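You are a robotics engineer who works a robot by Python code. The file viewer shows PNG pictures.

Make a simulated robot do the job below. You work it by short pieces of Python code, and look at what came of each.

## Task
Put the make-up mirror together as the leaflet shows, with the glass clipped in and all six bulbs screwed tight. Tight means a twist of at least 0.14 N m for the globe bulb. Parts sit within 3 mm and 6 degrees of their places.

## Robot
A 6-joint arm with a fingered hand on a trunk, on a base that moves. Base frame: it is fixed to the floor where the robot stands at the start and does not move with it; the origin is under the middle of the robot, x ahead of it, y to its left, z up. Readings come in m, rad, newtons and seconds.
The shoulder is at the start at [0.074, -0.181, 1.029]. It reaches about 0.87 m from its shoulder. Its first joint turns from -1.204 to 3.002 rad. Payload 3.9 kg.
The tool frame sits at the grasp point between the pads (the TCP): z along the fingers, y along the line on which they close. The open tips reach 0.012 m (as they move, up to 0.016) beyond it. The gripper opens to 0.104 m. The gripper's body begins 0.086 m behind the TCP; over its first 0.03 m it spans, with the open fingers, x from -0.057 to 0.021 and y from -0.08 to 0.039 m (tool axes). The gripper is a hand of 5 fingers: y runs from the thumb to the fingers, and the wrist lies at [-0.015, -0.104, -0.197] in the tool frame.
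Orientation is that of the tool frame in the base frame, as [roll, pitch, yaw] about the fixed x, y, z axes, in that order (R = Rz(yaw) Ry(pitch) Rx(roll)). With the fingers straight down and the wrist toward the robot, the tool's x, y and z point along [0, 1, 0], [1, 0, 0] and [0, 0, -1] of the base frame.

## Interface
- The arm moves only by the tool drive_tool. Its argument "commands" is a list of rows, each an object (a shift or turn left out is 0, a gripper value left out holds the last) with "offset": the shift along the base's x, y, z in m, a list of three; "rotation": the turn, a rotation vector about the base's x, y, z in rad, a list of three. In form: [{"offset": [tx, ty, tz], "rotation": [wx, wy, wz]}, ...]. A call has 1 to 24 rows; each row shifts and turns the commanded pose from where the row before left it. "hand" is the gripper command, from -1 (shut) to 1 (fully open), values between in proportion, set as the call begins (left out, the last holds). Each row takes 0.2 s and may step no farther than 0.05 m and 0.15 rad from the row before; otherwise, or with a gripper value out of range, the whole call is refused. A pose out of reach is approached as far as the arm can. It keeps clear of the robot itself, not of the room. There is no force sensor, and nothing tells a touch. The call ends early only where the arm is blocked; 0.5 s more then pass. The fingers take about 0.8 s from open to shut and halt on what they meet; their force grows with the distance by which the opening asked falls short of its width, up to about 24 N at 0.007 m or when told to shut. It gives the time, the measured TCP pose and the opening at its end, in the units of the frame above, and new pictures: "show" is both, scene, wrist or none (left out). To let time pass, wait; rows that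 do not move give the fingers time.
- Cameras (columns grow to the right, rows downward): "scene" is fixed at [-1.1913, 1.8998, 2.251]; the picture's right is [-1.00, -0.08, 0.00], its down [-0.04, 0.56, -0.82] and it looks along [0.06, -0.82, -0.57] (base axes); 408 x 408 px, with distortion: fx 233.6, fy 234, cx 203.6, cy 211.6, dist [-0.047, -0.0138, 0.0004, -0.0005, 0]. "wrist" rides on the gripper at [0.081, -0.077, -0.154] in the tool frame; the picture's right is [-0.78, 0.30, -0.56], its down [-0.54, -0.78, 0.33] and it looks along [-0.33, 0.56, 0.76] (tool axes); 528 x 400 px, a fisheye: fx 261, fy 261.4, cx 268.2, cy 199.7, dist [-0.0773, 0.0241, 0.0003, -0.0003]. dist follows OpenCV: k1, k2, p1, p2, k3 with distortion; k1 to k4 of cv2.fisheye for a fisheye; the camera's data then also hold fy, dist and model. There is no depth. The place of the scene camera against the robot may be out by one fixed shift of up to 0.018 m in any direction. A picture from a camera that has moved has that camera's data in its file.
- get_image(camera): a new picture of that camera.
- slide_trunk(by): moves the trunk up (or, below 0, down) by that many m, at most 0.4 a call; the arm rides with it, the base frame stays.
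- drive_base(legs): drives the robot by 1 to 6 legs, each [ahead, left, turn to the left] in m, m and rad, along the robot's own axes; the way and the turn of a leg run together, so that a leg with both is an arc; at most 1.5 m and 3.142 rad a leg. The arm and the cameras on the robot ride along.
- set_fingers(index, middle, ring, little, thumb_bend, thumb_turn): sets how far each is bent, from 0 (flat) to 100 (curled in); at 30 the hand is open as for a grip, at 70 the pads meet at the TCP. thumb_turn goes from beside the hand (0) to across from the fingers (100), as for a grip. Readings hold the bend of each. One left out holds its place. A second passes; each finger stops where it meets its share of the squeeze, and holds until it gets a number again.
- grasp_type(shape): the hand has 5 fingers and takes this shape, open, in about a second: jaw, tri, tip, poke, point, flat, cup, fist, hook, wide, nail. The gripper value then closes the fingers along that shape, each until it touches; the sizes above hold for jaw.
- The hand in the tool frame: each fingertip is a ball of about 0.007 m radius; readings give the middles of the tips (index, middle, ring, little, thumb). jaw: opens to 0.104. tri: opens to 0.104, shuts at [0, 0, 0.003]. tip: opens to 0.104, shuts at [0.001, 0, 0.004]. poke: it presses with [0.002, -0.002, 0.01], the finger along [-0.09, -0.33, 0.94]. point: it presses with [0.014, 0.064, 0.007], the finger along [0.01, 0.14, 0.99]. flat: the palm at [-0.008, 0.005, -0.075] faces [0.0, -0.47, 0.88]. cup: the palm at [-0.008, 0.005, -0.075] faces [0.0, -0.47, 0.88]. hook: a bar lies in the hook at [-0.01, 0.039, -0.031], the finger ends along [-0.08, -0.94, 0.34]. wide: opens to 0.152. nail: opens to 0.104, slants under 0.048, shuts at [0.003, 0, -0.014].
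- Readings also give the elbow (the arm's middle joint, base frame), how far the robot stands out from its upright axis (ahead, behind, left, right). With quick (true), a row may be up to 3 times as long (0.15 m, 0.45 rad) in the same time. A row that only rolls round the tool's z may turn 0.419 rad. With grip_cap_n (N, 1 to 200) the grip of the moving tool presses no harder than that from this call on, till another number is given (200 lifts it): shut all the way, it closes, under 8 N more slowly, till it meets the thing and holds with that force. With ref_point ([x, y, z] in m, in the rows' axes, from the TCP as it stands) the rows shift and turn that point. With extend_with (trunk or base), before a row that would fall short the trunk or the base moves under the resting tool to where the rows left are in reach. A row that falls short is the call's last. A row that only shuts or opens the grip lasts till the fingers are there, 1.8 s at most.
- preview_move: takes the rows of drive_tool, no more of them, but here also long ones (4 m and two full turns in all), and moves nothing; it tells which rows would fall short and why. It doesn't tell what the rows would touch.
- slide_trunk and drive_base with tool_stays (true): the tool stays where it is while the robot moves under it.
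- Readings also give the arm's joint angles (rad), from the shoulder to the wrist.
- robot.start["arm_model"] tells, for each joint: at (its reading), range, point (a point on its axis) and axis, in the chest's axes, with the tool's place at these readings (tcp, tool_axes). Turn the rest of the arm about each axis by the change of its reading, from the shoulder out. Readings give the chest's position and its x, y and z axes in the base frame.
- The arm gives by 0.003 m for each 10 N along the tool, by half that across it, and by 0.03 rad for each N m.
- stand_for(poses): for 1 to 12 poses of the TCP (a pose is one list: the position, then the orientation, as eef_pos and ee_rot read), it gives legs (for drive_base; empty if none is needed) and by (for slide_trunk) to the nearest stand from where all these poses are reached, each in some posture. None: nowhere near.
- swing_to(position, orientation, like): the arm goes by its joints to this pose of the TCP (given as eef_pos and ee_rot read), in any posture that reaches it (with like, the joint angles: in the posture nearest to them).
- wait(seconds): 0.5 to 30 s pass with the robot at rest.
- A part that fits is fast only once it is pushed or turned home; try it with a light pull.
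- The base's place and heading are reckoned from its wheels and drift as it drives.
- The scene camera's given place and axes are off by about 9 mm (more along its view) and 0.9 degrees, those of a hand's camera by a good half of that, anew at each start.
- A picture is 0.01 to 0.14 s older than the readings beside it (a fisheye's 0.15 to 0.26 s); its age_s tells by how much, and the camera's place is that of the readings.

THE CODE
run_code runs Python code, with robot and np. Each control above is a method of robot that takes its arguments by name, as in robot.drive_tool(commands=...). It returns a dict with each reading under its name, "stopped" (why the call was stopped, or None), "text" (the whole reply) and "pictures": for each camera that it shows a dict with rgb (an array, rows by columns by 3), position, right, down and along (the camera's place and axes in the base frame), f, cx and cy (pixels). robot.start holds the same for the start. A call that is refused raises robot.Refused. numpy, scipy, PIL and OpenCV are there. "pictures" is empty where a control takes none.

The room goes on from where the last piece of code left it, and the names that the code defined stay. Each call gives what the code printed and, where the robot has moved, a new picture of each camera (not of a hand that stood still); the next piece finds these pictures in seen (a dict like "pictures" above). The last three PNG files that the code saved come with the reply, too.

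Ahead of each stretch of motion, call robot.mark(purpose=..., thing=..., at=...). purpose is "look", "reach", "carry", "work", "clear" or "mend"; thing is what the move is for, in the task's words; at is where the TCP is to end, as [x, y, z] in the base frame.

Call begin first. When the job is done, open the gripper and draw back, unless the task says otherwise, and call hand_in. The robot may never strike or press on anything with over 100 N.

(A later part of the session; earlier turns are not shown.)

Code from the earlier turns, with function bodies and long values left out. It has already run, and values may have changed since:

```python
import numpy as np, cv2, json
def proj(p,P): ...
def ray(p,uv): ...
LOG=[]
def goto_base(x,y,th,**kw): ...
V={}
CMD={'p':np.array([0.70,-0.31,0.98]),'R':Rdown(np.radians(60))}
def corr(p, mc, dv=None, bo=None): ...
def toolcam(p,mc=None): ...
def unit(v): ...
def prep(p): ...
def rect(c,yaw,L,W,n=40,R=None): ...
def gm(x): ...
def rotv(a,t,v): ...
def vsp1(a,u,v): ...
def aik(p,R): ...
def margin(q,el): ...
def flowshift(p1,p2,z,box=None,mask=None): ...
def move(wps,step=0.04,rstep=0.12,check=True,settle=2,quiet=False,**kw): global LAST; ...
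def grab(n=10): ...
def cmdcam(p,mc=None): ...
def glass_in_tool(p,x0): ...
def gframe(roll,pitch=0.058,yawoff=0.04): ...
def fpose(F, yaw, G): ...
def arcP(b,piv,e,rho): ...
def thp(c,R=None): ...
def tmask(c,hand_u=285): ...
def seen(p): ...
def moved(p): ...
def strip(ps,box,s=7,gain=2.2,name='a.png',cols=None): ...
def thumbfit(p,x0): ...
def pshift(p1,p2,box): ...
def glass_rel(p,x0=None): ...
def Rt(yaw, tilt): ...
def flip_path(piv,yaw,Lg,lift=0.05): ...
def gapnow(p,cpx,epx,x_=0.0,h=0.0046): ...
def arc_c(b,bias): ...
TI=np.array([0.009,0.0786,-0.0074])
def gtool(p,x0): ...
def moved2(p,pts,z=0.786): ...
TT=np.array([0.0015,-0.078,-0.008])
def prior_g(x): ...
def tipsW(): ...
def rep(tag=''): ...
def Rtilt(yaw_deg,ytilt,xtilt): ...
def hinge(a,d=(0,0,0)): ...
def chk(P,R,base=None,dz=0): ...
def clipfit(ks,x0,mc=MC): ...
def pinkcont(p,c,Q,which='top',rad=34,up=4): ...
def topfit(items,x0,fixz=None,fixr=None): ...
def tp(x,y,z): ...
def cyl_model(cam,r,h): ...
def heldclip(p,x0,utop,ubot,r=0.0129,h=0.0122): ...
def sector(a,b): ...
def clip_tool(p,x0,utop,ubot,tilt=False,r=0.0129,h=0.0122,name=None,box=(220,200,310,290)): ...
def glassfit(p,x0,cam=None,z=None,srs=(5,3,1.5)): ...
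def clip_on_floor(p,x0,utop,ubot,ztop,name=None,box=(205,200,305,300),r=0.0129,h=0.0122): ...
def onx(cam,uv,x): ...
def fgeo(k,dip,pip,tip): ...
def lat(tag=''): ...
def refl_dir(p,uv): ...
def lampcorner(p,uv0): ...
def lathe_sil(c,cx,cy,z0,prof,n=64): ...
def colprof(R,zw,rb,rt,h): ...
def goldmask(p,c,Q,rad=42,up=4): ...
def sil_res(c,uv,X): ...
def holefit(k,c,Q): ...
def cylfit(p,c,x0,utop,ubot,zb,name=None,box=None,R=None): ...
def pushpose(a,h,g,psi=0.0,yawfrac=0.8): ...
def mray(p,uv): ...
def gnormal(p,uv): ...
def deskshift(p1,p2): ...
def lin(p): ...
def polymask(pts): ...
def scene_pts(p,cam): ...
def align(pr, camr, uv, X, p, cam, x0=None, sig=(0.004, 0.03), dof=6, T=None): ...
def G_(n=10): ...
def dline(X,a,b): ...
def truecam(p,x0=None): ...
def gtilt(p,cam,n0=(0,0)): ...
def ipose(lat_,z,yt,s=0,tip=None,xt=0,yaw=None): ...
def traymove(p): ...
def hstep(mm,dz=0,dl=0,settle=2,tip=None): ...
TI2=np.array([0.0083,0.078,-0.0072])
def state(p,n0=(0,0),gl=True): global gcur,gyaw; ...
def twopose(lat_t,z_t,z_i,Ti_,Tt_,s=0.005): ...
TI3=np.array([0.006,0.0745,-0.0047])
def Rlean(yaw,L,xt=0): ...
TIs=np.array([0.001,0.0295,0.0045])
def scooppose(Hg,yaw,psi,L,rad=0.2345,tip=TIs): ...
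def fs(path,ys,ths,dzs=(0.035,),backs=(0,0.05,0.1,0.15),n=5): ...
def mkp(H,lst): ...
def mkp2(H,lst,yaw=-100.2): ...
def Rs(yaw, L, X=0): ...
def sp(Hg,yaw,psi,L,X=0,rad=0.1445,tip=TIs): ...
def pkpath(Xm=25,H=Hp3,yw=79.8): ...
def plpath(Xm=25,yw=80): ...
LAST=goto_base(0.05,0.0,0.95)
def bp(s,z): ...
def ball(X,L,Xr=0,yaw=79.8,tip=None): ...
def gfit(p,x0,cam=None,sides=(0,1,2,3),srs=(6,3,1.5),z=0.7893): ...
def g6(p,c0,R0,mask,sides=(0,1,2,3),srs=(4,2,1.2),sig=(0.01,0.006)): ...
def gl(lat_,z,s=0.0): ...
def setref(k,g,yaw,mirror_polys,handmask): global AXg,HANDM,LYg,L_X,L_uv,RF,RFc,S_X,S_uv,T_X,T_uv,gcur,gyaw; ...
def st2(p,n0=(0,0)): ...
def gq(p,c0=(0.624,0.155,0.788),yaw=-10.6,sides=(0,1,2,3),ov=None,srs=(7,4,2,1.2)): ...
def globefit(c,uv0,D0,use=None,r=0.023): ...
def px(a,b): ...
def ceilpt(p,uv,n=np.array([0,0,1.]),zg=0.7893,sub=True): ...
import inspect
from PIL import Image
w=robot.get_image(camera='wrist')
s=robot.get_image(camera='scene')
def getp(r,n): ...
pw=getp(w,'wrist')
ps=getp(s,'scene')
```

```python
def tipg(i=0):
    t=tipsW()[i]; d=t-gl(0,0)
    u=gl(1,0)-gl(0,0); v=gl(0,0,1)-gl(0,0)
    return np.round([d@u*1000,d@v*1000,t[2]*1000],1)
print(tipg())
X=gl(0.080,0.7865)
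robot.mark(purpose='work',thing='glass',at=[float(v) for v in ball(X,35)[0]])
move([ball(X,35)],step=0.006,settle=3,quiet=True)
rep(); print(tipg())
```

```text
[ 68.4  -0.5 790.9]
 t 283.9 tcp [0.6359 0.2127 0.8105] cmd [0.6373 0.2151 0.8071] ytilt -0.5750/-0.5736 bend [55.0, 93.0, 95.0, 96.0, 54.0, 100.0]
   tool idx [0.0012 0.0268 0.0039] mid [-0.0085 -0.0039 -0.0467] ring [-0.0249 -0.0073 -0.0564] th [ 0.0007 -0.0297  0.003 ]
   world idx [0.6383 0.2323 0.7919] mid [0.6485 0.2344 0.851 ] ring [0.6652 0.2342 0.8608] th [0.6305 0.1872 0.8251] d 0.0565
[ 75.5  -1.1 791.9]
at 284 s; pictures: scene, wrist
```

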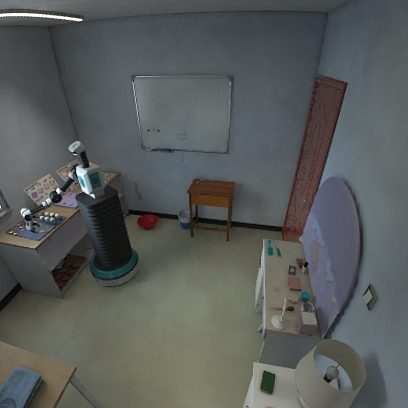

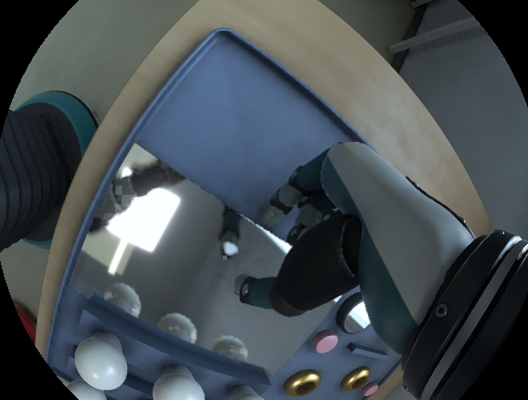

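```python
for L in [35,45,50,55,60,65,70]:
    for Xr in [0,-15,15]:
        P,R=ball(gl(0.070,0.789),L,Xr)
        print(L,Xr,chk(P,R))
k=max(V.keys()); print(V[k].keys())
```

```text
35 0 (np.float64(0.12), array([ 0.79,  0.19,  0.  ,  0.62,  0.16, -1.39, -0.61]))
35 -15 (np.float64(0.37), array([ 0.61,  0.12,  0.  ,  0.91, -0.06, -1.38, -0.66]))
35 15 (-1, None)
45 0 (-1, None)
45 -15 (np.float64(0.02), array([ 0.81,  0.08,  0.  ,  0.52, -0.19, -1.34, -0.63]))
45 15 (-1, None)
50 0 (-1, None)
50 -15 (-1, None)
50 15 (-1, None)
55 0 (-1, None)
55 -15 (-1, None)
55 15 (-1, None)
60 0 (-1, None)
60 -15 (-1, None)
60 15 (-1, None)
65 0 (-1, None)
65 -15 (-1, None)
65 15 (-1, None)
70 0 (-1, None)
70 -15 (-1, None)
70 15 (-1, None)
dict_keys(['position', 'right', 'down', 'along', 'f', 'cx', 'cy', 'fy', 'dist', 'model', 'age_s', 'rgb', 'tcp', 'R', 'base', 'tips', 'q', 'cp', 'cR', 'k', 'bend'])
at 284 s; pictures: none, as the robot has not moved
```

```python
for k in sorted(V.keys()):
    p=V[k]
    if 'tips' in p:
        t=np.array(p['tips']); R=p['R']; tc=np.array(p['tcp'])
        if np.abs(t).max()>0.3: tw=t; tl=(t-tc)@R
        else: tl=t; tw=tc+t@R.T
        if k>=60: print(k,'idx',np.round(tl[0]*1000,1),'th',np.round(tl[4]*1000,1),'mid',np.round(tl[1]*1000,0),'W',np.round(tw[0],4),np.round(tw[4],4),p.get('bend'),'lean',round(np.degrees(np.arcsin(-R[2,1])),1))
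```

```text
.0] lean -2.2
113 idx [ 5.9 69.5 -2.4] th [ -2.7 -78.6  -7.6] mid [ -9.  -4. -46.] W [0.6565 0.3044 0.7913] [0.6295 0.1585 0.7899] [22.0, 93.0, 95.0, 95.0, 0.0, 97.0] lean -2.6
114 idx [ 6.  68.1 -1.1] th [ -2.7 -78.6  -7.6] mid [ -9.  -4. -46.] W [0.6563 0.3035 0.7929] [0.6298 0.1588 0.7905] [24.0, 93.0, 95.0, 95.0, 0.0, 97.0] lean -3.5
115 idx [ 4.7 65.7 -0.5] th [ -2.7 -78.6  -7.6] mid [ -9.  -4. -46.] W [0.6557 0.302  0.7923] [0.6286 0.1599 0.7901] [24.0, 93.0, 95.0, 95.0, 0.0, 97.0] lean -3.7
116 idx [ 6.8 76.8 -6.3] th [ -3.  -79.3  -8.6] mid [ -9.  -4. -46.] W [0.6569 0.3121 0.7894] [0.629  0.1582 0.7918] [17.0, 93.0, 95.0, 95.0, 0.0, 97.0] lean 0.0
117 idx [ 7.  77.  -6.4] th [ -3.  -79.3  -8.6] mid [ -9.  -4. -46.] W [0.6577 0.3115 0.7893] [0.6303 0.1573 0.7925] [16.0, 93.0, 95.0, 95.0, 0.0, 97.0] lean 0.4
118 idx [ 7.  77.2 -5.9] th [ -3.2 -78.7  -8.8] mid [ -9.  -4. -46.] W [0.6579 0.3156 0.7856] [0.631  0.1617 0.7893] [16.0, 93.0, 95.0, 95.0, 0.0, 97.0] lean 0.3
119 idx [ 7.  77.2 -5.9] th [ -2.5 -77.9  -7.2] mid [ -9.  -4. -46.] W [0.658  0.3155 0.7858] [0.6306 0.1626 0.7881] [16.0, 93.0, 95.0, 95.0, 5.0, 97.0] lean 0.4
120 idx [ 7.  77.2 -5.9] th [ -2.1 -77.2  -6.5] mid [ -9.  -4. -46.] W [0.6579 0.3153 0.7867] [0.6307 0.163  0.7893] [16.0, 93.0, 95.0, 95.0, 7.0, 97.0] lean 0.7
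121 idx [ 6.  76.6 -5.6] th [ -1.7 -75.4  -6.2] mid [ -9.  -4. -46.] W [0.6584 0.3148 0.7862] [0.6303 0.1653 0.7901] [16.0, 93.0, 95.0, 95.0, 12.0, 97.0] lean 1.2
122 idx [ 5.5 77.3 -7. ] th [ -1.  -74.2  -5.4] mid [ -9.  -4. -46.] W [0.6587 0.3152 0.7878] [0.6298 0.1664 0.7909] [16.0, 93.0, 95.0, 95.0, 8.0, 97.0] lean 1.8
123 idx [ 5.5 77.3 -7. ] th [ -2.2 -72.5  -3.8] mid [ -9.  -4. -46.] W [0.6584 0.3151 0.7877] [0.6309 0.1677 0.7899] [16.0, 93.0, 95.0, 95.0, 17.0, 97.0] lean 2.0
124 idx [ 6.4 78.5 -7.2] th [ -2.2 -72.5  -3.8] mid [ -9.  -4. -46.] W [0.658  0.3165 0.7883] [0.6314 0.1676 0.7908] [16.0, 93.0, 95.0, 95.0, 14.0, 97.0] lean 2.2
125 idx [ 6.4 78.5 -7.2] th [ -2.2 -72.5  -3.8] mid [ -9.  -4. -46.] W [0.6585 0.3163 0.7885] [0.6307 0.1676 0.7904] [16.0, 93.0, 95.0, 95.0, 18.0, 97.0] lean 2.0
126 idx [ 7.2 78.  -6.4] th [ -0.3 -73.2  -3.7] mid [ -9.  -4. -46.] W [0.6578 0.3161 0.7875] [0.6292 0.1674 0.7907] [16.0, 93.0, 95.0, 95.0, 17.0, 97.0] lean 2.2
127 idx [ 7.2 78.  -6.4] th [ -0.3 -73.2  -3.7] mid [ -9.  -4. -46.] W [0.6576 0.3162 0.788 ] [0.6293 0.1675 0.7904] [16.0, 93.0, 95.0, 95.0, 14.0, 97.0] lean 1.9
128 idx [ 7.2 78.  -6.4] th [ -1.1 -72.7  -4.6] mid [ -9.  -4. -46.] W [0.6574 0.3161 0.7881] [0.6294 0.1678 0.7907] [16.0, 93.0, 95.0, 95.0, 4.0, 97.0] lean 1.7
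129 idx [ 7.  77.7 -7.3] th [ -1.1 -72.7  -4.6] mid [ -9.  -4. -46.] W [0.6578 0.3158 0.7893] [0.6297 0.1678 0.7905] [16.0, 93.0, 95.0, 95.0, 8.0, 97.0] lean 1.5
130 idx [ 7.  77.7 -7.3] th [ -2.3 -72.6  -3.9] mid [ -9.  -4. -46.] W [0.6573 0.3159 0.7894] [0.6305 0.1677 0.7899] [17.0, 93.0, 95.0, 95.0, 18.0, 97.0] lean 1.5
131 idx [ 6.7 76.1 -5.7] th [ -2.1 -73.2  -5.1] mid [ -9.  -4. -46.] W [0.6572 0.3143 0.789 ] [0.6302 0.1672 0.7911] [17.0, 93.0, 95.0, 95.0, 14.0, 97.0] lean 1.0
132 idx [ 6.9 75.4 -5.2] th [ -1.8 -73.9  -4.6] mid [ -9.  -4. -46.] W [0.657  0.314  0.7888] [0.63   0.1669 0.7901] [17.0, 93.0, 95.0, 95.0, 12.0, 97.0] lean 0.7
133 idx [ 6.9 75.4 -5.2] th [ -1.8 -73.9  -4.6] mid [ -9.  -4. -46.] W [0.6568 0.3142 0.7892] [0.6301 0.167  0.7899] [18.0, 93.0, 95.0, 95.0, 11.0, 97.0] lean 0.5
134 idx [ 6.8 74.2 -4.6] th [ -1.8 -73.9  -4.6] mid [ -9.  -4. -46.] W [0.6568 0.3129 0.7894] [0.6298 0.167  0.7895] [18.0, 93.0, 95.0, 95.0, 11.0, 97.0] lean 0.0
135 idx [ 6.8 81.7 -9.6] th [ -0.9 -75.3  -6. ] mid [ -9.  -4. -46.] W [0.66   0.3182 0.7884] [0.6296 0.1639 0.7873] [12.0, 93.0, 95.0, 95.0, 11.0, 97.0] lean 0.9
136 idx [ 1.5 73.8 -3.7] th [ -1.2 -74.5  -5.9] mid [ -8.  -3. -50.] W [0.6628 0.3132 0.7883] [0.6307 0.1684 0.7899] [19.0, 95.0, 97.0, 98.0, 5.0, 97.0] lean -0.3
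137 idx [ 1.5 73.8 -3.7] th [ -1.5 -74.6  -5.6] mid [ -8.  -3. -50.] W [0.662  0.312  0.7884] [0.6305 0.1669 0.7892] [19.0, 95.0, 97.0, 98.0, 15.0, 96.0] lean -0.4
138 idx [ 0.7 70.  -2.7] th [ -0.4 -71.7  -3.9] mid [ -8.  -3. -50.] W [0.6627 0.3065 0.7911] [0.6303 0.1686 0.7878] [22.0, 95.0, 97.0, 98.0, 22.0, 97.0] lean -1.8
139 idx [ 0.7 70.  -2.7] th [ -0.4 -71.7  -3.9] mid [ -8.  -3. -50.] W [0.6627 0.3065 0.7911] [0.6303 0.1686 0.7878] [22.0, 95.0, 97.0, 98.0, 22.0, 97.0] lean -1.8
140 idx [ 6.4 77.1 -7.1] th [ -0.5 -78.2  -6.7] mid [ -8.  -3. -50.] W [0.6578 0.3182 0.798 ] [0.6276 0.1657 0.795 ] [17.0, 95.0, 97.0, 98.0, 1.0, 96.0] lean -1.0
141 idx [ 7.3 72.9 -3.2] th [  0.1 -77.7  -6.6] mid [ -8.  -3. -50.] W [0.6537 0.3165 0.7869] [0.6251 0.1684 0.7898] [20.0, 95.0, 97.0, 98.0, 5.0, 96.0] lean -0.2
142 idx [ 7.1 73.3 -3.2] th [ -0.6 -76.4  -6.4] mid [ -8.  -3. -50.] W [0.6541 0.3165 0.7854] [0.6268 0.1692 0.7922] [19.0, 95.0, 97.0, 98.0, 7.0, 97.0] lean 1.4
143 idx [ 7.1 73.3 -3.2] th [ -1.3 -74.7  -4.7] mid [ -8.  -3. -50.] W [0.6545 0.3166 0.7852] [0.6281 0.1708 0.7907] [19.0, 95.0, 97.0, 98.0, 13.0, 97.0] lean 1.5
144 idx [ 7.2 73.8 -5.1] th [ -1.1 -75.8  -6.1] mid [ -8.  -3. -50.] W [0.6545 0.3166 0.7868] [0.6271 0.1694 0.7916] [18.0, 95.0, 97.0, 98.0, 12.0, 97.0] lean 1.5
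145 idx [ 6.9 73.2 -4. ] th [ -1.1 -75.8  -6.1] mid [ -8.  -3. -50.] W [0.6541 0.3164 0.7862] [0.6269 0.1698 0.7909] [19.0, 95.0, 97.0, 98.0, 1.0, 97.0] lean 1.0
146 idx [ 6.9 73.2 -4. ] th [ -0.8 -76.2  -6.6] mid [ -8.  -3. -50.] W [0.6548 0.3167 0.7856] [0.6274 0.1698 0.791 ] [19.0, 95.0, 97.0, 98.0, 1.0, 97.0] lean 1.1
147 idx [ 7.2 71.7 -3. ] th [ -1.1 -76.7  -7.2] mid [ -8.  -3. -50.] W [0.6534 0.3162 0.7861] [0.6264 0.1701 0.7917] [20.0, 95.0, 97.0, 98.0, 0.0, 97.0] lean 0.5
148 idx [ 7.2 71.7 -3. ] th [ -0.6 -75.9  -6.8] mid [ -8.  -3. -50.] W [0.6533 0.3162 0.7862] [0.626  0.171  0.7918] [20.0, 95.0, 97.0, 98.0, 0.0, 97.0] lean 0.7
149 idx [ 6.6 70.9 -3.3] th [ -1.7 -77.9  -6.5] mid [ -8.  -3. -50.] W [0.6537 0.3154 0.7869] [0.6267 0.1688 0.7911] [20.0, 95.0, 97.0, 98.0, 0.0, 97.0] lean 0.4
150 idx [ 5.6 71.6 -3.5] th [ -1.7 -77.9  -6.5] mid [ -8.  -3. -50.] W [0.6545 0.3159 0.7894] [0.6264 0.1689 0.7922] [21.0, 95.0, 97.0, 98.0, 0.0, 97.0] lean -0.1
151 idx [ 6.  69.7 -2.7] th [ -1.7 -77.9  -6.5] mid [ -8.  -3. -50.] W [0.6544 0.3128 0.7884] [0.6271 0.1675 0.7909] [21.0, 95.0, 97.0, 98.0, 0.0, 97.0] lean -0.5
152 idx [ 1.1 10.7  4.7] th [ -0.3 -21.4   2.8] mid [ -9.  -4. -49.] W [0.613  0.2094 0.8337] [0.6089 0.1782 0.8404] [66.0, 93.0, 95.0, 96.0, 61.0, 100.0] lean 8.2
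153 idx [0.7 5.5 4.5] th [-0.9 -6.5  3.9] mid [ -9.  -4. -51.] W [0.6909 0.1348 0.7943] [0.6902 0.1234 0.7984] [68.0, 95.0, 97.0, 98.0, 70.0, 100.0] lean 14.8
154 idx [-0.3 29.3  4.1] th [  0.7 -29.7   3. ] mid [ -9.  -4. -47.] W [0.6593 0.3135 0.8047] [0.648  0.2567 0.8161] [53.0, 93.0, 95.0, 96.0, 54.0, 100.0] lean 10.1
155 idx [-0.4 28.6  4.2] th [  0.7 -29.7   3. ] mid [ -8.  -4. -47.] W [0.6436 0.2609 0.7928] [0.6323 0.2048 0.8041] [52.0, 93.0, 95.0, 96.0, 54.0, 100.0] lean 10.0
156 idx [-0.4 30.4  4.6] th [  0.7 -29.7   3. ] mid [ -8.  -4. -47.] W [0.6387 0.2278 0.7931] [0.6271 0.1699 0.8047] [52.0, 93.0, 95.0, 96.0, 54.0, 100.0] lean 9.7
157 idx [ 0.3 28.1  4. ] th [  0.7 -29.7   3. ] mid [ -8.  -4. -47.] W [0.6382 0.231  0.7925] [0.6275 0.1752 0.8033] [54.0, 93.0, 95.0, 96.0, 54.0, 100.0] lean 9.8
158 idx [-0.2 32.3  3.8] th [  0.7 -29.7   3. ] mid [ -8.  -4. -47.] W [0.6398 0.2277 0.7925] [0.6281 0.1678 0.8032] [50.0, 93.0, 95.0, 96.0, 54.0, 100.0] lean 9.3
159 idx [-0.4 29.   4.4] th [  0.7 -29.7   3. ] mid [ -8.  -4. -47.] W [0.6381 0.226  0.7927] [0.6273 0.1719 0.8129] [53.0, 93.0, 95.0, 96.0, 54.0, 100.0] lean 18.8
160 idx [-0.1 28.7  3.5] th [  0.7 -29.7   3. ] mid [ -8.  -4. -47.] W [0.6377 0.2259 0.7915] [0.6277 0.1755 0.8192] [53.0, 93.0, 95.0, 96.0, 54.0, 100.0] lean 27.8
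161 idx [ 0.3 31.   4.3] th [  0.7 -29.7   3. ] mid [ -8.  -4. -47.] W [0.6376 0.2252 0.7909] [0.6284 0.1764 0.8259] [51.0, 93.0, 95.0, 96.0, 54.0, 100.0] lean 34.0
at 284 s; pictures: none, as the robot has not moved
```

```python
for k in sorted(V.keys()):
    p=V[k]
    if 'tips' in p and k<112:
        t=np.array(p['tips']); R=p['R']; tc=np.array(p['tcp'])
        if np.abs(t).max()>0.3: tw=t; tl=(t-tc)@R
        else: tl=t; tw=tc+t@R.T
        if tl[0][2]<-0.002 and abs(tl[0][1])<0.05: print(k,'idx',np.round(tl[0]*1000,1),'th',np.round(tl[4]*1000,1),'W',np.round(tw[0],4),np.round(tw[4],4),p.get('bend'),'lean',round(np.degrees(np.arcsin(-R[2,1])),1))
print([k for k in sorted(V) if 'tips' in V[k]][:5])
```

```text
22 idx [  3.1  17.2 -12.5] th [  2.7 -18.1 -14.7] W [0.6757 0.1968 0.8282] [0.668  0.1624 0.8306] None lean 0.3
30 idx [  2.7  20.9 -13.2] th [  1.6 -21.5 -15.6] W [0.6791 0.2137 0.8088] [0.6734 0.1723 0.8012] None lean -13.6
31 idx [  2.7  20.9 -13.2] th [  1.6 -21.5 -15.6] W [0.679  0.2102 0.8052] [0.6731 0.1688 0.7976] None lean -13.5
32 idx [  2.7  20.9 -13.2] th [  1.6 -21.5 -15.6] W [0.6789 0.2089 0.8017] [0.6732 0.1675 0.7941] None lean -13.6
33 idx [  2.7  20.9 -13.2] th [  1.6 -21.5 -15.6] W [0.6785 0.2086 0.8015] [0.6726 0.1672 0.794 ] None lean -13.4
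34 idx [  2.7  20.9 -13.2] th [  1.6 -21.5 -15.6] W [0.6804 0.2202 0.7996] [0.6746 0.1788 0.7923] None lean -13.2
35 idx [  2.7  20.9 -13.2] th [  1.6 -21.5 -15.6] W [0.6803 0.2222 0.8087] [0.6745 0.1808 0.8011] None lean -13.6
[1, 2, 3, 4, 5]
at 284 s; pictures: none, as the robot has not moved
```

```python
TN=np.array([0.0027,0.027,-0.0132])
X=gl(0.079,0.803)
robot.mark(purpose='mend',thing='glass',at=[float(v) for v in ball(gl(0.078,0.789),8,tip=TN)[0]])
move([ball(gl(0.079,0.796),33),ball(X,8)],step=0.02,rstep=0.14,settle=0,quiet=True)
LAST=robot.grasp_type(shape='nail'); print(LAST['stopped']); rep()
move([ball(gl(0.079,0.8165),8,tip=TN)],step=0.02,settle=4,quiet=True,hand=-0.23)
rep(); print(tipg(),tipg(4),LAST['finger_gap'])
```

```text
None
 t 286.4 tcp [0.6334 0.2058 0.8134] cmd [0.6359 0.2072 0.8116] ytilt -0.1421/-0.1392 bend [31.0, 93.0, 95.0, 96.0, 35.0, 98.0]
   tool idx [-0.0004  0.0572  0.0022] mid [-0.0085 -0.0039 -0.0467] ring [-0.0249 -0.0073 -0.0564] th [-0.0003 -0.0594  0.0026]
   world idx [0.6437 0.2612 0.8031] mid [0.6421 0.2071 0.8602] ring [0.6578 0.2022 0.8704] th [0.6233 0.1475 0.8193] d 0.1166
 t 287.7 tcp [0.6352 0.2064 0.8081] cmd [0.6376 0.207  0.8072] ytilt -0.1421/-0.1392 bend [64.0, 93.0, 95.0, 96.0, 42.0, 100.0]
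   tool idx [ 0.001   0.0274 -0.0137] mid [-0.0093 -0.0046 -0.0473] ring [-0.0254 -0.0069 -0.0559] th [ 0.0008 -0.0272 -0.0149]
   world idx [0.6393 0.2352 0.8178] mid [0.6445 0.2069 0.8556] ring [0.6602 0.2031 0.8645] th [0.63   0.1821 0.8267] d 0.0546
[ 78.5  -0.6 817.8] [ 24.7  -0.4 826.7] 0.0411
at 288 s; pictures: scene, wrist
```

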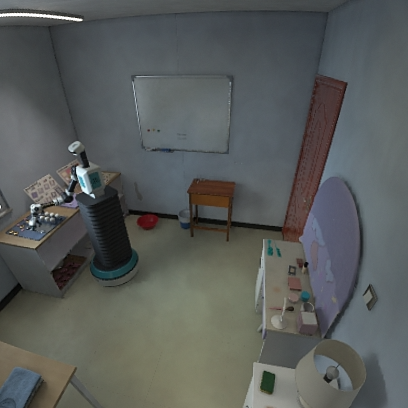

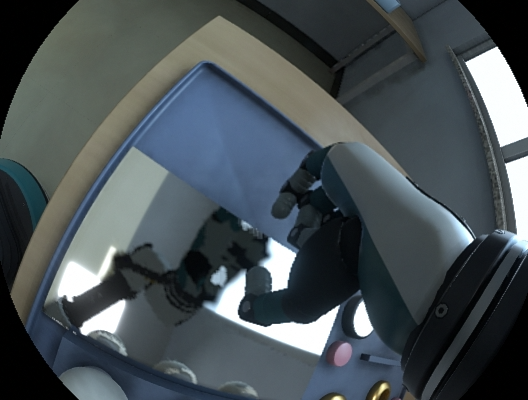

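```python
TN=np.array([0.0015,0.0274,-0.0137])
robot.mark(purpose='reach',thing='glass',at=[float(v) for v in ball(gl(0.079,0.785),8,tip=TN)[0]])
move([ball(gl(0.079,0.795),8,tip=TN)+(0.02,),ball(gl(0.079,0.7850),8,tip=TN)+(0.005,)],settle=3,quiet=True)
rep(); print(tipg(),tipg(4),LAST['finger_gap'])
p=G_()
Image.fromarray(p['rgb']).crop((200,150,340,340)).resize((840,1140),Image.BICUBIC).save('w.png')
```

```text
t 289.1 tcp [0.6357 0.2096 0.7787] cmd [0.6363 0.2067 0.7752] ytilt -0.1322/-0.1392 bend [67.0, 93.0, 95.0, 96.0, 42.0, 100.0]
   tool idx [ 0.0017  0.0254 -0.0144] mid [-0.0093 -0.0046 -0.0473] ring [-0.0254 -0.0069 -0.0559] th [ 0.0005 -0.0282 -0.0153]
   world idx [0.6387 0.2366 0.7896] mid [0.6449 0.2097 0.8262] ring [0.6605 0.2058 0.8351] th [0.6306 0.1842 0.7976] d 0.0536
[ 79.8  -1.5 789.6] [ 26.8  -0.1 797.6] 0.0409
Traceback (most recent call last):
  File "code202", line 6, in <module>
    Image.fromarray(p['rgb']).crop((200,150,340,340)).resize((840,1140),Image.BICUBIC).save('w.png')
    ~~~~~~~~~~~~~~~^^^^^^^^^^
TypeError: Cannot handle this data type: (1, 1, 3), <f4
at 289 s; pictures: scene, wrist
```

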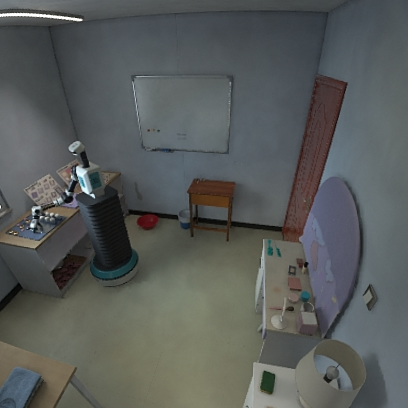

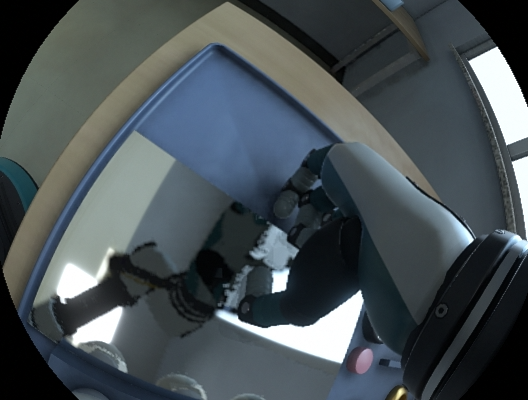

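```python
robot.mark(purpose='work',thing='glass',at=[float(v) for v in ball(gl(0.064,0.785),8,tip=TN)[0]])
pre=G_()
move([ball(gl(0.064,0.7848),8,tip=TN)],step=0.004,settle=3,quiet=True)
rep(); print(tipg(),tipg(4),LAST['finger_gap'])
p=G_()
Image.fromarray(p['rgb'].astype(np.uint8)).crop((200,150,340,340)).resize((840,1140),Image.BICUBIC).save('w.png')
print(p['k'])
```

```text
t 290.6 tcp [0.6329 0.1971 0.7815] cmd [0.6337 0.1919 0.775 ] ytilt -0.1263/-0.1392 bend [62.0, 93.0, 95.0, 96.0, 42.0, 100.0]
   tool idx [ 0.0006  0.0285 -0.0141] mid [-0.0093 -0.0046 -0.0473] ring [-0.0254 -0.0069 -0.0559] th [ 0.0005 -0.0282 -0.0153]
   world idx [0.6375 0.2268 0.7919] mid [0.642  0.1969 0.8291] ring [0.6576 0.1929 0.838 ] th [0.6277 0.1716 0.8002] d 0.0567
[ 70.   -0.9 791.9] [ 13.9  -0.7 800.2] 0.0423
164
at 291 s; pictures: scene, wrist, w.png
```

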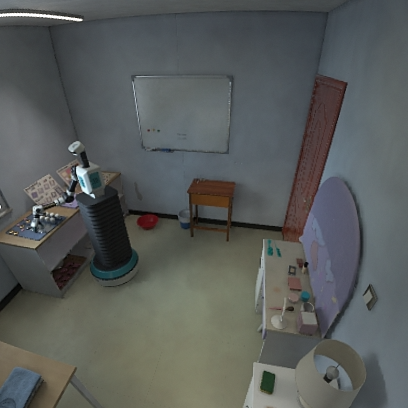

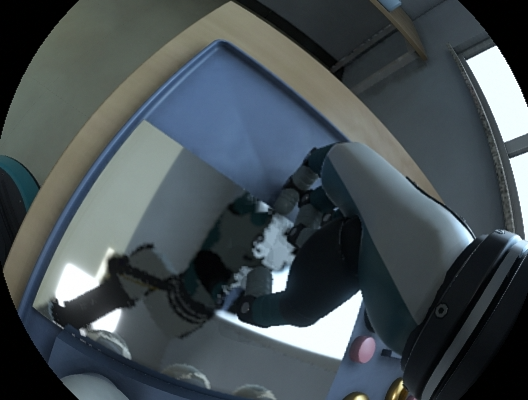

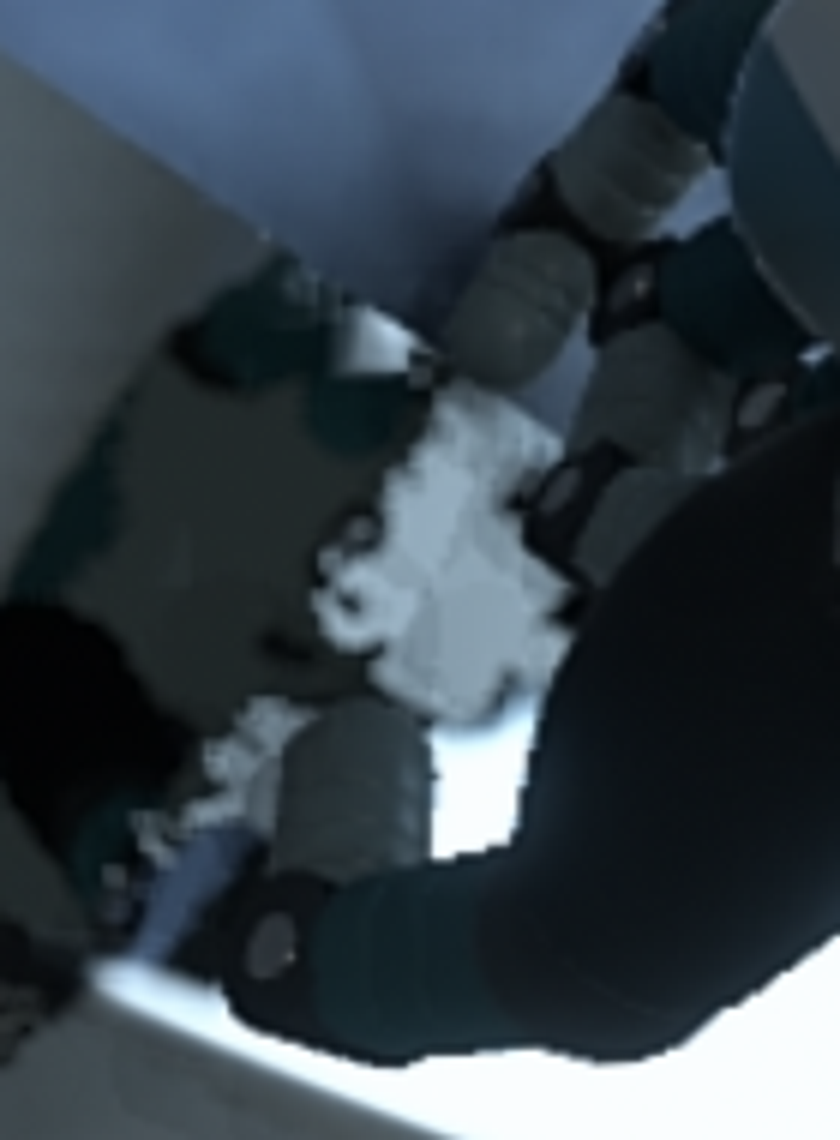

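```python
a=V[163]; b=V[164]
ia=Image.fromarray(a['rgb'].astype(np.uint8)).crop((20,100,240,380)).resize((880,1120),Image.BICUBIC)
ib=Image.fromarray(b['rgb'].astype(np.uint8)).crop((20,100,240,380)).resize((880,1120),Image.BICUBIC)
im=Image.new('RGB',(1760,1120)); im.paste(ia,(0,0)); im.paste(ib,(880,0)); im.save('w.png')
print(gq(a)); print(gq(b))
```

```text
163 [0.6248 0.1537 0.7852] [ -3.3   1.7 -10.3] idx [ 0.2 81.3  1.1] res 0.07 read [0.6387 0.2366 0.7896] roterr [ 6.  -6.2  3.4] [  1.7  25.4 -14.4]
(array([0.6248, 0.1537, 0.7852]), array([[ 0.984 ,  0.1781,  0.0023],
       [-0.1781,  0.984 ,  0.0029],
       [-0.0017, -0.0033,  1.    ]]))
164 [0.6244 0.1538 0.7833] [ -9.1  -1.2 -10.2] idx [ 1.7 69.3  2.4] res 0.07 read [0.6375 0.2268 0.7919] roterr [11.6 -9.2  2.5] [  0.6  28.5 -14.1]
(array([0.6244, 0.1538, 0.7833]), array([[ 0.9841,  0.1778,  0.0005],
       [-0.1778,  0.984 ,  0.0091],
       [ 0.0012, -0.0091,  1.    ]]))
at 291 s; pictures: w.png
```

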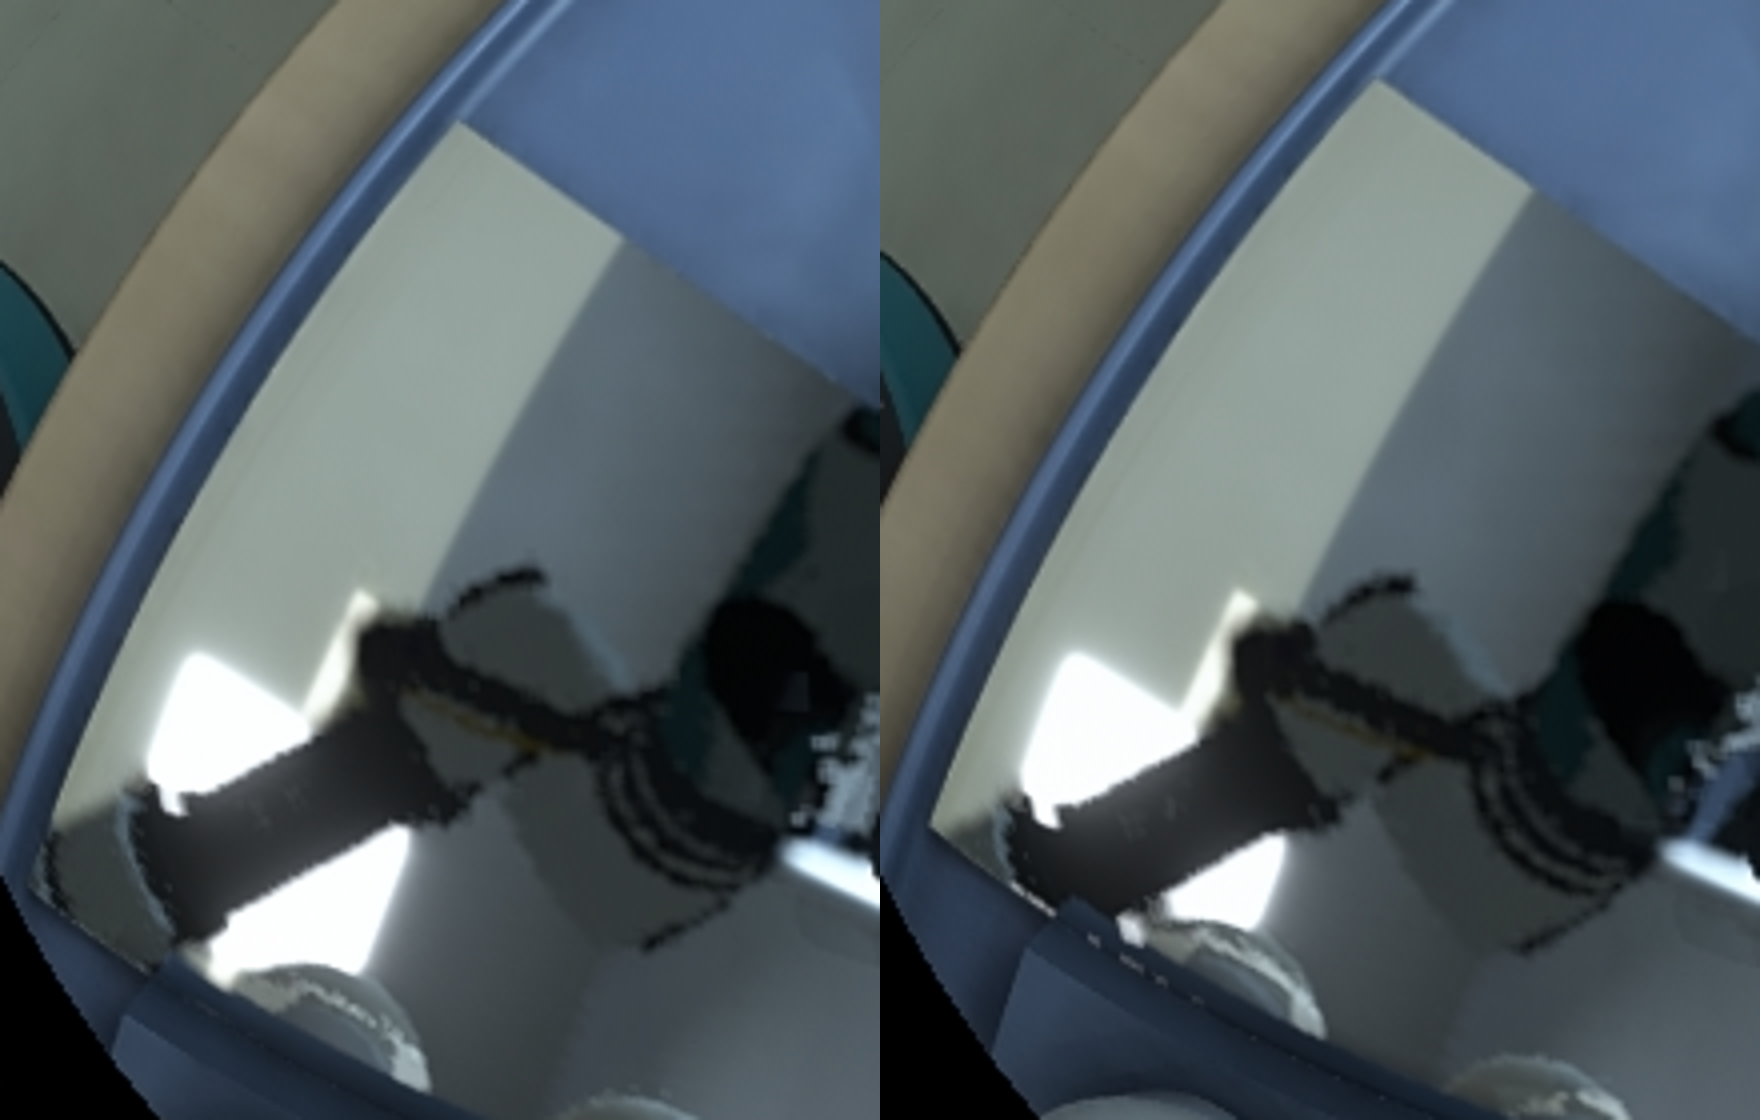

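```python
from PIL import ImageDraw
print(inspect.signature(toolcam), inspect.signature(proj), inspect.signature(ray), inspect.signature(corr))
def crop(p,box,s,gam=0.6):
    a=np.clip(p['rgb']/255.,0,1)**gam
    return Image.fromarray((a*255).astype(np.uint8)).crop(box).resize(((box[2]-box[0])*s,(box[3]-box[1])*s),Image.BICUBIC)
box=(250,150,330,240)
ims=[crop(V[k],box,9) for k in (161,163)]
im=Image.new('RGB',(1440,810)); 
for i,t in enumerate(ims): im.paste(t,(720*i,0))
im.save('w.png')
box=(225,250,305,340)
ims=[crop(V[k],box,9) for k in (161,163)]
im=Image.new('RGB',(1440,810)); 
for i,t in enumerate(ims): im.paste(t,(720*i,0))
im.save('w2.png')
```

```text
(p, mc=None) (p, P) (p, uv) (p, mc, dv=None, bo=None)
at 291 s; pictures: w.png, w2.png
```

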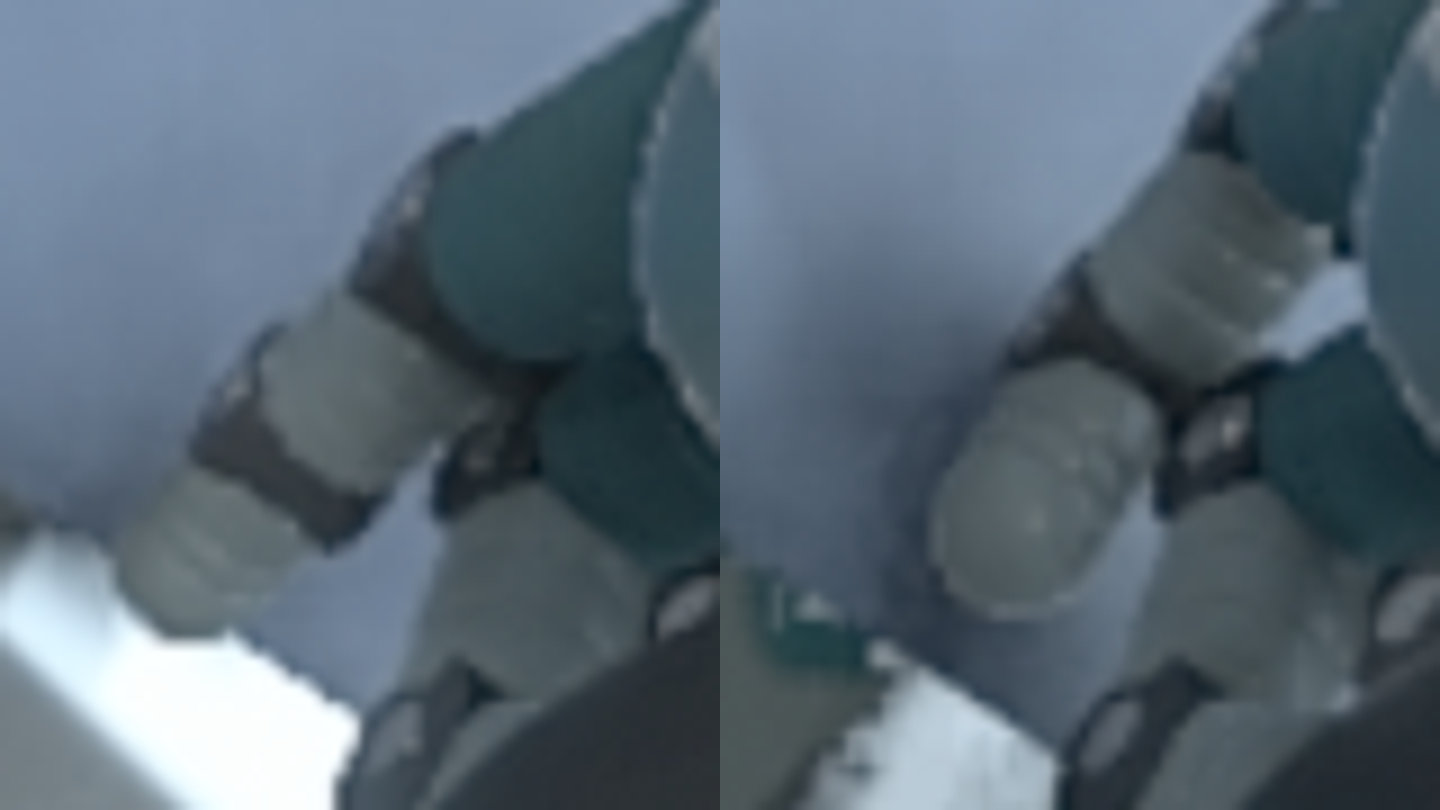

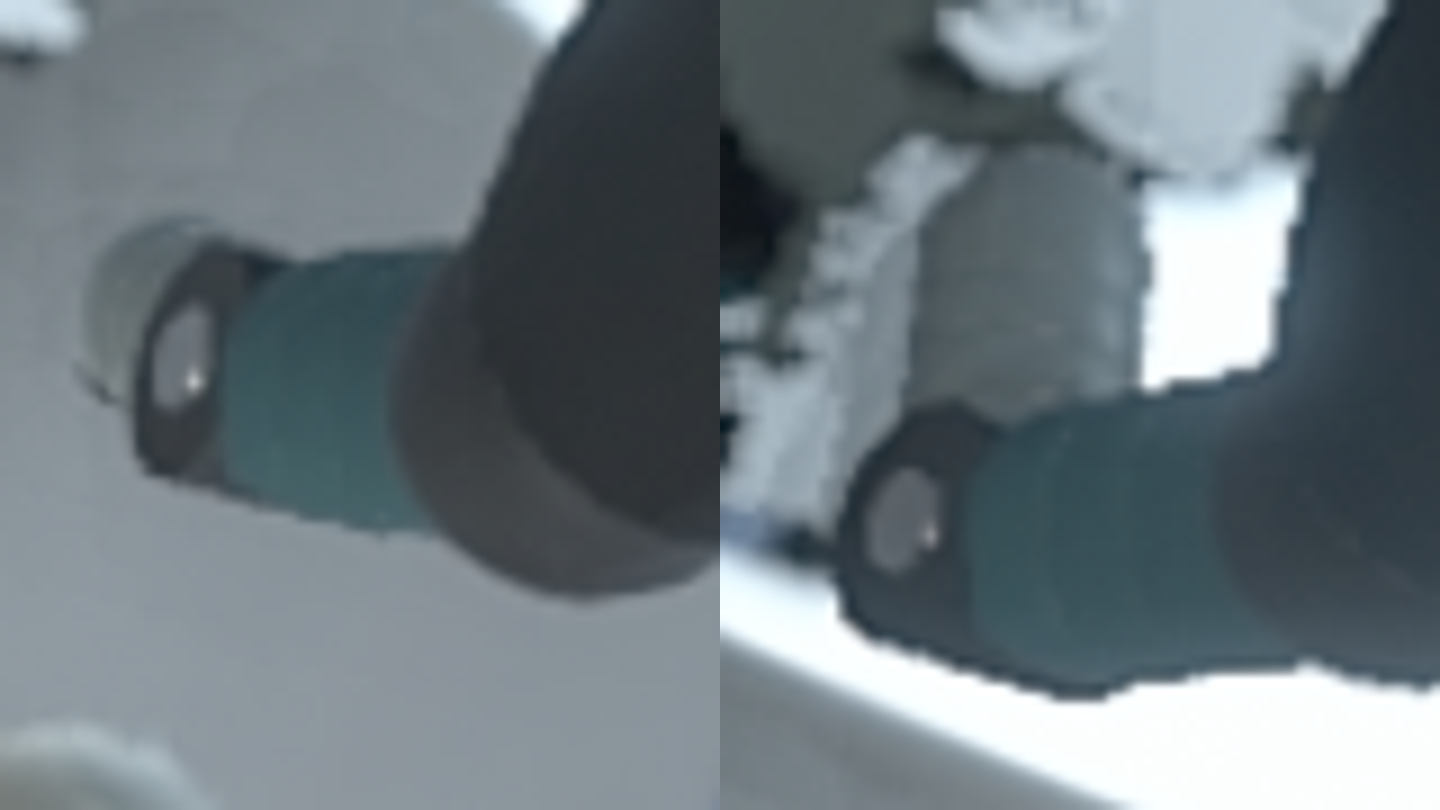

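```python
def inplane(p,uv,x):
    c=toolcam(p); d=ray(c,np.array(uv,float)-0.5); o=np.array(c['position'])
    d=np.array(d).reshape(3)
    return o+d*(x-o[0])/d[0]
for k,pts in [(161,dict(ball=((200/9+250,560/9+150),0.0005),dip=((276.7,192.8),0.0105),pip=((295,173.3),0.013),tball=((170/9+225,310/9+250),0.0005),tip=((245.3,289.4),0.010))),(163,dict(ball=((300/9+250,530/9+150),0.001),dip=((286.1,186.1),0.0105),pip=((307.2,157.8),0.013),tball=((310/9+225,255/9+250),0.0005),tip=((245.3,307.8),0.010)))]:
    print(k, np.round(np.array(V[k]['tips'])[[0,4]]*1000,1))
    for n,(uv,x) in pts.items():
        print('  ',n,np.round(inplane(V[k],uv,x)*1000,1),np.round(inplane(V[k],uv,x+0.002)*1000,1))
```

```text
161 [[  0.3  31.    4.3]
 [  0.7 -29.7   3. ]]
   ball [ 0.5 30.5  1.2] [ 2.5 27.6 -3. ]
   dip [ 10.5  34.6 -15.9] [ 12.5  31.1 -20.3]
   pip [ 13.   39.3 -37.7] [ 15.   35.4 -41.5]
   tball [  0.5 -29.5   3.9] [  2.5 -30.7  -0.4]
   tip [ 10.  -39.  -20.6] [ 12.  -40.1 -24.8]
163 [[  1.7  25.4 -14.4]
 [  0.5 -28.2 -15.3]]
   ball [  1.   26.9 -15.2] [  3.  24. -19.]
   dip [ 10.5  35.6 -26.5] [ 12.5  32.  -30.5]
   pip [ 13.   48.2 -47.3] [ 15.   44.  -50.7]
   tball [  0.5 -26.6 -14.2] [  2.5 -28.  -18. ]
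   tip [ 10.  -50.6 -28.4] [ 12.  -51.3 -32.3]
at 291 s; pictures: none, as the robot has not moved
```

```python
def lampdir(p,uv0):
    return None
move([ball(gl(0.0615,0.7840),18,tip=TN)],step=0.004,rstep=0.06,settle=3,quiet=True)
rep(); print(tipg(),tipg(4),LAST['finger_gap'])
p=G_(); gq(p)
im=Image.new('RGB',(1600,1120)); im.paste(Image.fromarray(p['rgb'].astype(np.uint8)).crop((20,100,240,380)).resize((880,1120),Image.BICUBIC),(0,0)); im.paste(crop(p,(250,150,330,240),9),(880,0)); im.save('w.png')
```

```text
t 291.9 tcp [0.6331 0.1944 0.7854] cmd [0.633  0.1882 0.7794] ytilt -0.2827/-0.3090 bend [65.0, 93.0, 95.0, 96.0, 43.0, 100.0]
   tool idx [ 0.0013  0.0273 -0.0141] mid [-0.0093 -0.0046 -0.0473] ring [-0.0254 -0.0069 -0.0559] th [ 0.0005 -0.0282 -0.0153]
   world idx [0.6372 0.2243 0.7912] mid [0.6438 0.2016 0.8321] ring [0.6597 0.1989 0.841 ] th [0.6285 0.1721 0.808 ] d 0.0555
[ 67.5  -0.8 791.2] [ 14.6  -0.  808. ] 0.0403
165 [0.6241 0.1506 0.7841] [-21.5   2.1 -10. ] idx [ 1.  69.   1.8] res 0.07 read [0.6372 0.2243 0.7912] roterr [27.  -5.9 -0.6] [  1.3  27.3 -14.1]
at 292 s; pictures: scene, wrist, w.png
```

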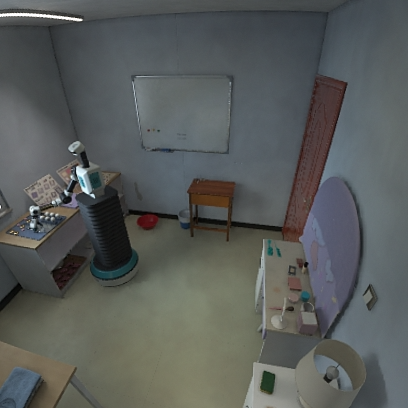

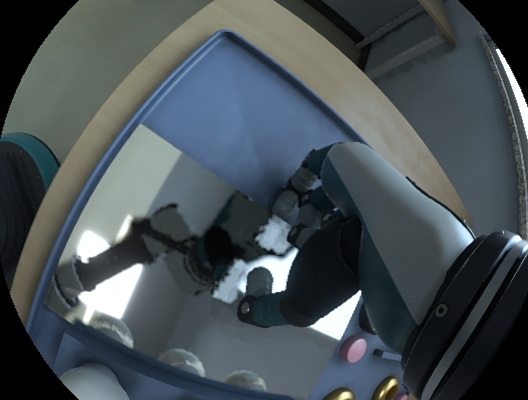

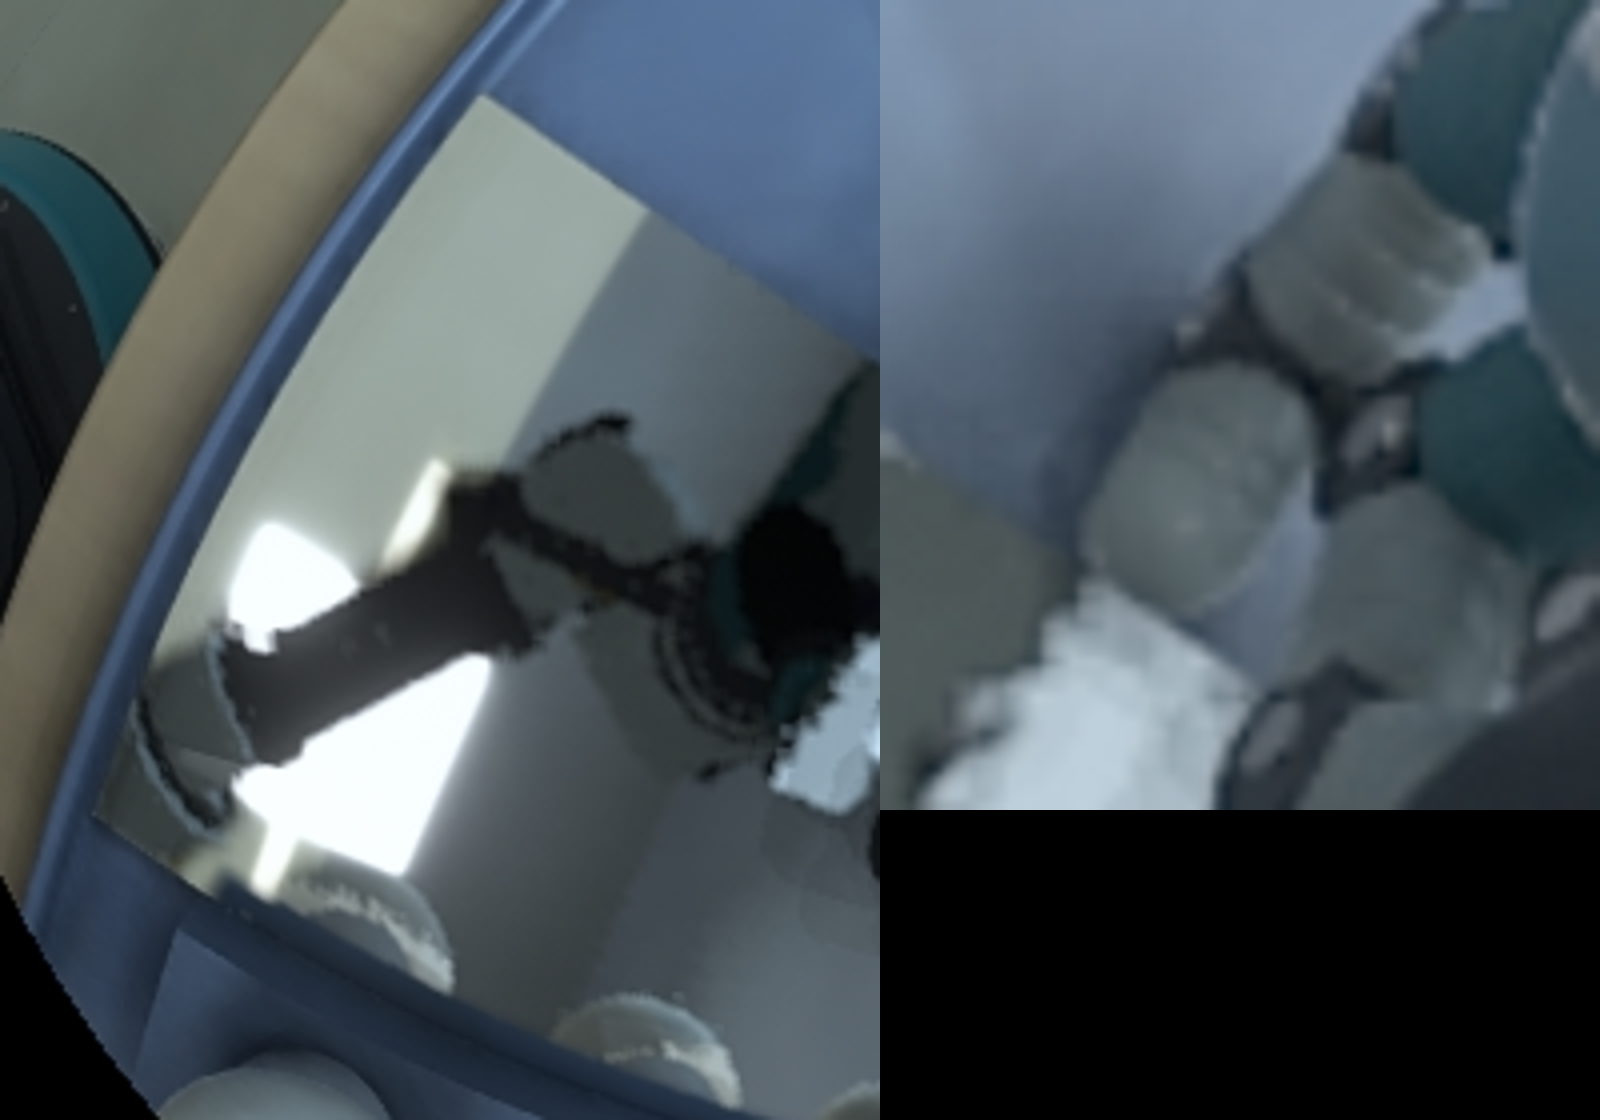

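```python
for k,uv in [(163,(70,263)),(164,(69,263)),(165,(87.5,230.5))]:
    print(k,ceilpt(V[k],uv))
print(ceilpt(V[165],(120,318)), ceilpt(V[161],(150,255)),ceilpt(V[161],(179,201)))
```

```text
163 (array([ 0.0732, -0.0276,  2.65  ]), array([ 67.4577, 261.7349], dtype=float32))
164 (array([ 0.0726, -0.027 ,  2.65  ]), array([ 67.1124, 261.6875], dtype=float32))
165 (array([ 0.0677, -0.0309,  2.65  ]), array([ 85.2163, 229.3045], dtype=float32))
(array([ 0.5364, -0.6114,  2.65  ]), array([119.5059, 319.4337], dtype=float32)) (array([ 0.5393, -0.6142,  2.65  ]), array([149.7334, 254.9324], dtype=float32)) (array([ 0.616 , -0.0924,  2.65  ]), array([178.8982, 201.1168], dtype=float32))
at 292 s; pictures: none, as the robot has not moved
```

```python
robot.mark(purpose='work',thing='glass',at=[float(v) for v in ball(gl(0.0595,0.796),22,tip=TN)[0]])
move([ball(gl(0.0605,0.7885),21,tip=TN),ball(gl(0.0590,0.7950),22,tip=TN)],step=0.0016,rstep=0.06,settle=3,quiet=True)
rep(); print(tipg(),tipg(4),LAST['finger_gap'])
p=G_(); gq(p)
im=Image.new('RGB',(1600,1120)); im.paste(Image.fromarray(p['rgb'].astype(np.uint8)).crop((20,100,240,380)).resize((880,1120),Image.BICUBIC),(0,0)); im.paste(crop(p,(250,150,330,240),9),(880,0)); im.save('w.png')
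```

```text
t 294.5 tcp [0.6301 0.1839 0.7925] cmd [0.6325 0.1855 0.7926] ytilt -0.3761/-0.3746 bend [65.0, 93.0, 95.0, 96.0, 43.0, 100.0]
   tool idx [ 0.0013  0.0273 -0.0141] mid [-0.0093 -0.0046 -0.0473] ring [-0.0254 -0.0069 -0.0559] th [ 0.0005 -0.0282 -0.0153]
   world idx [0.6341 0.2143 0.7953] mid [0.6414 0.1957 0.8381] ring [0.6574 0.194  0.847 ] th [0.626  0.1639 0.8173] d 0.0555
[ 57.   -2.  795.3] [  6.   -1.1 817.3] 0.0403
166 [0.6251 0.1515 0.7894] [ 3.   3.1 -9.7] idx [ 0.6 65.4  5.8] res 0.07 read [0.6341 0.2143 0.7953] roterr [-2.5 -4.6  4.4] [  1.3  27.3 -14.1]
at 295 s; pictures: scene, wrist, w.png
```

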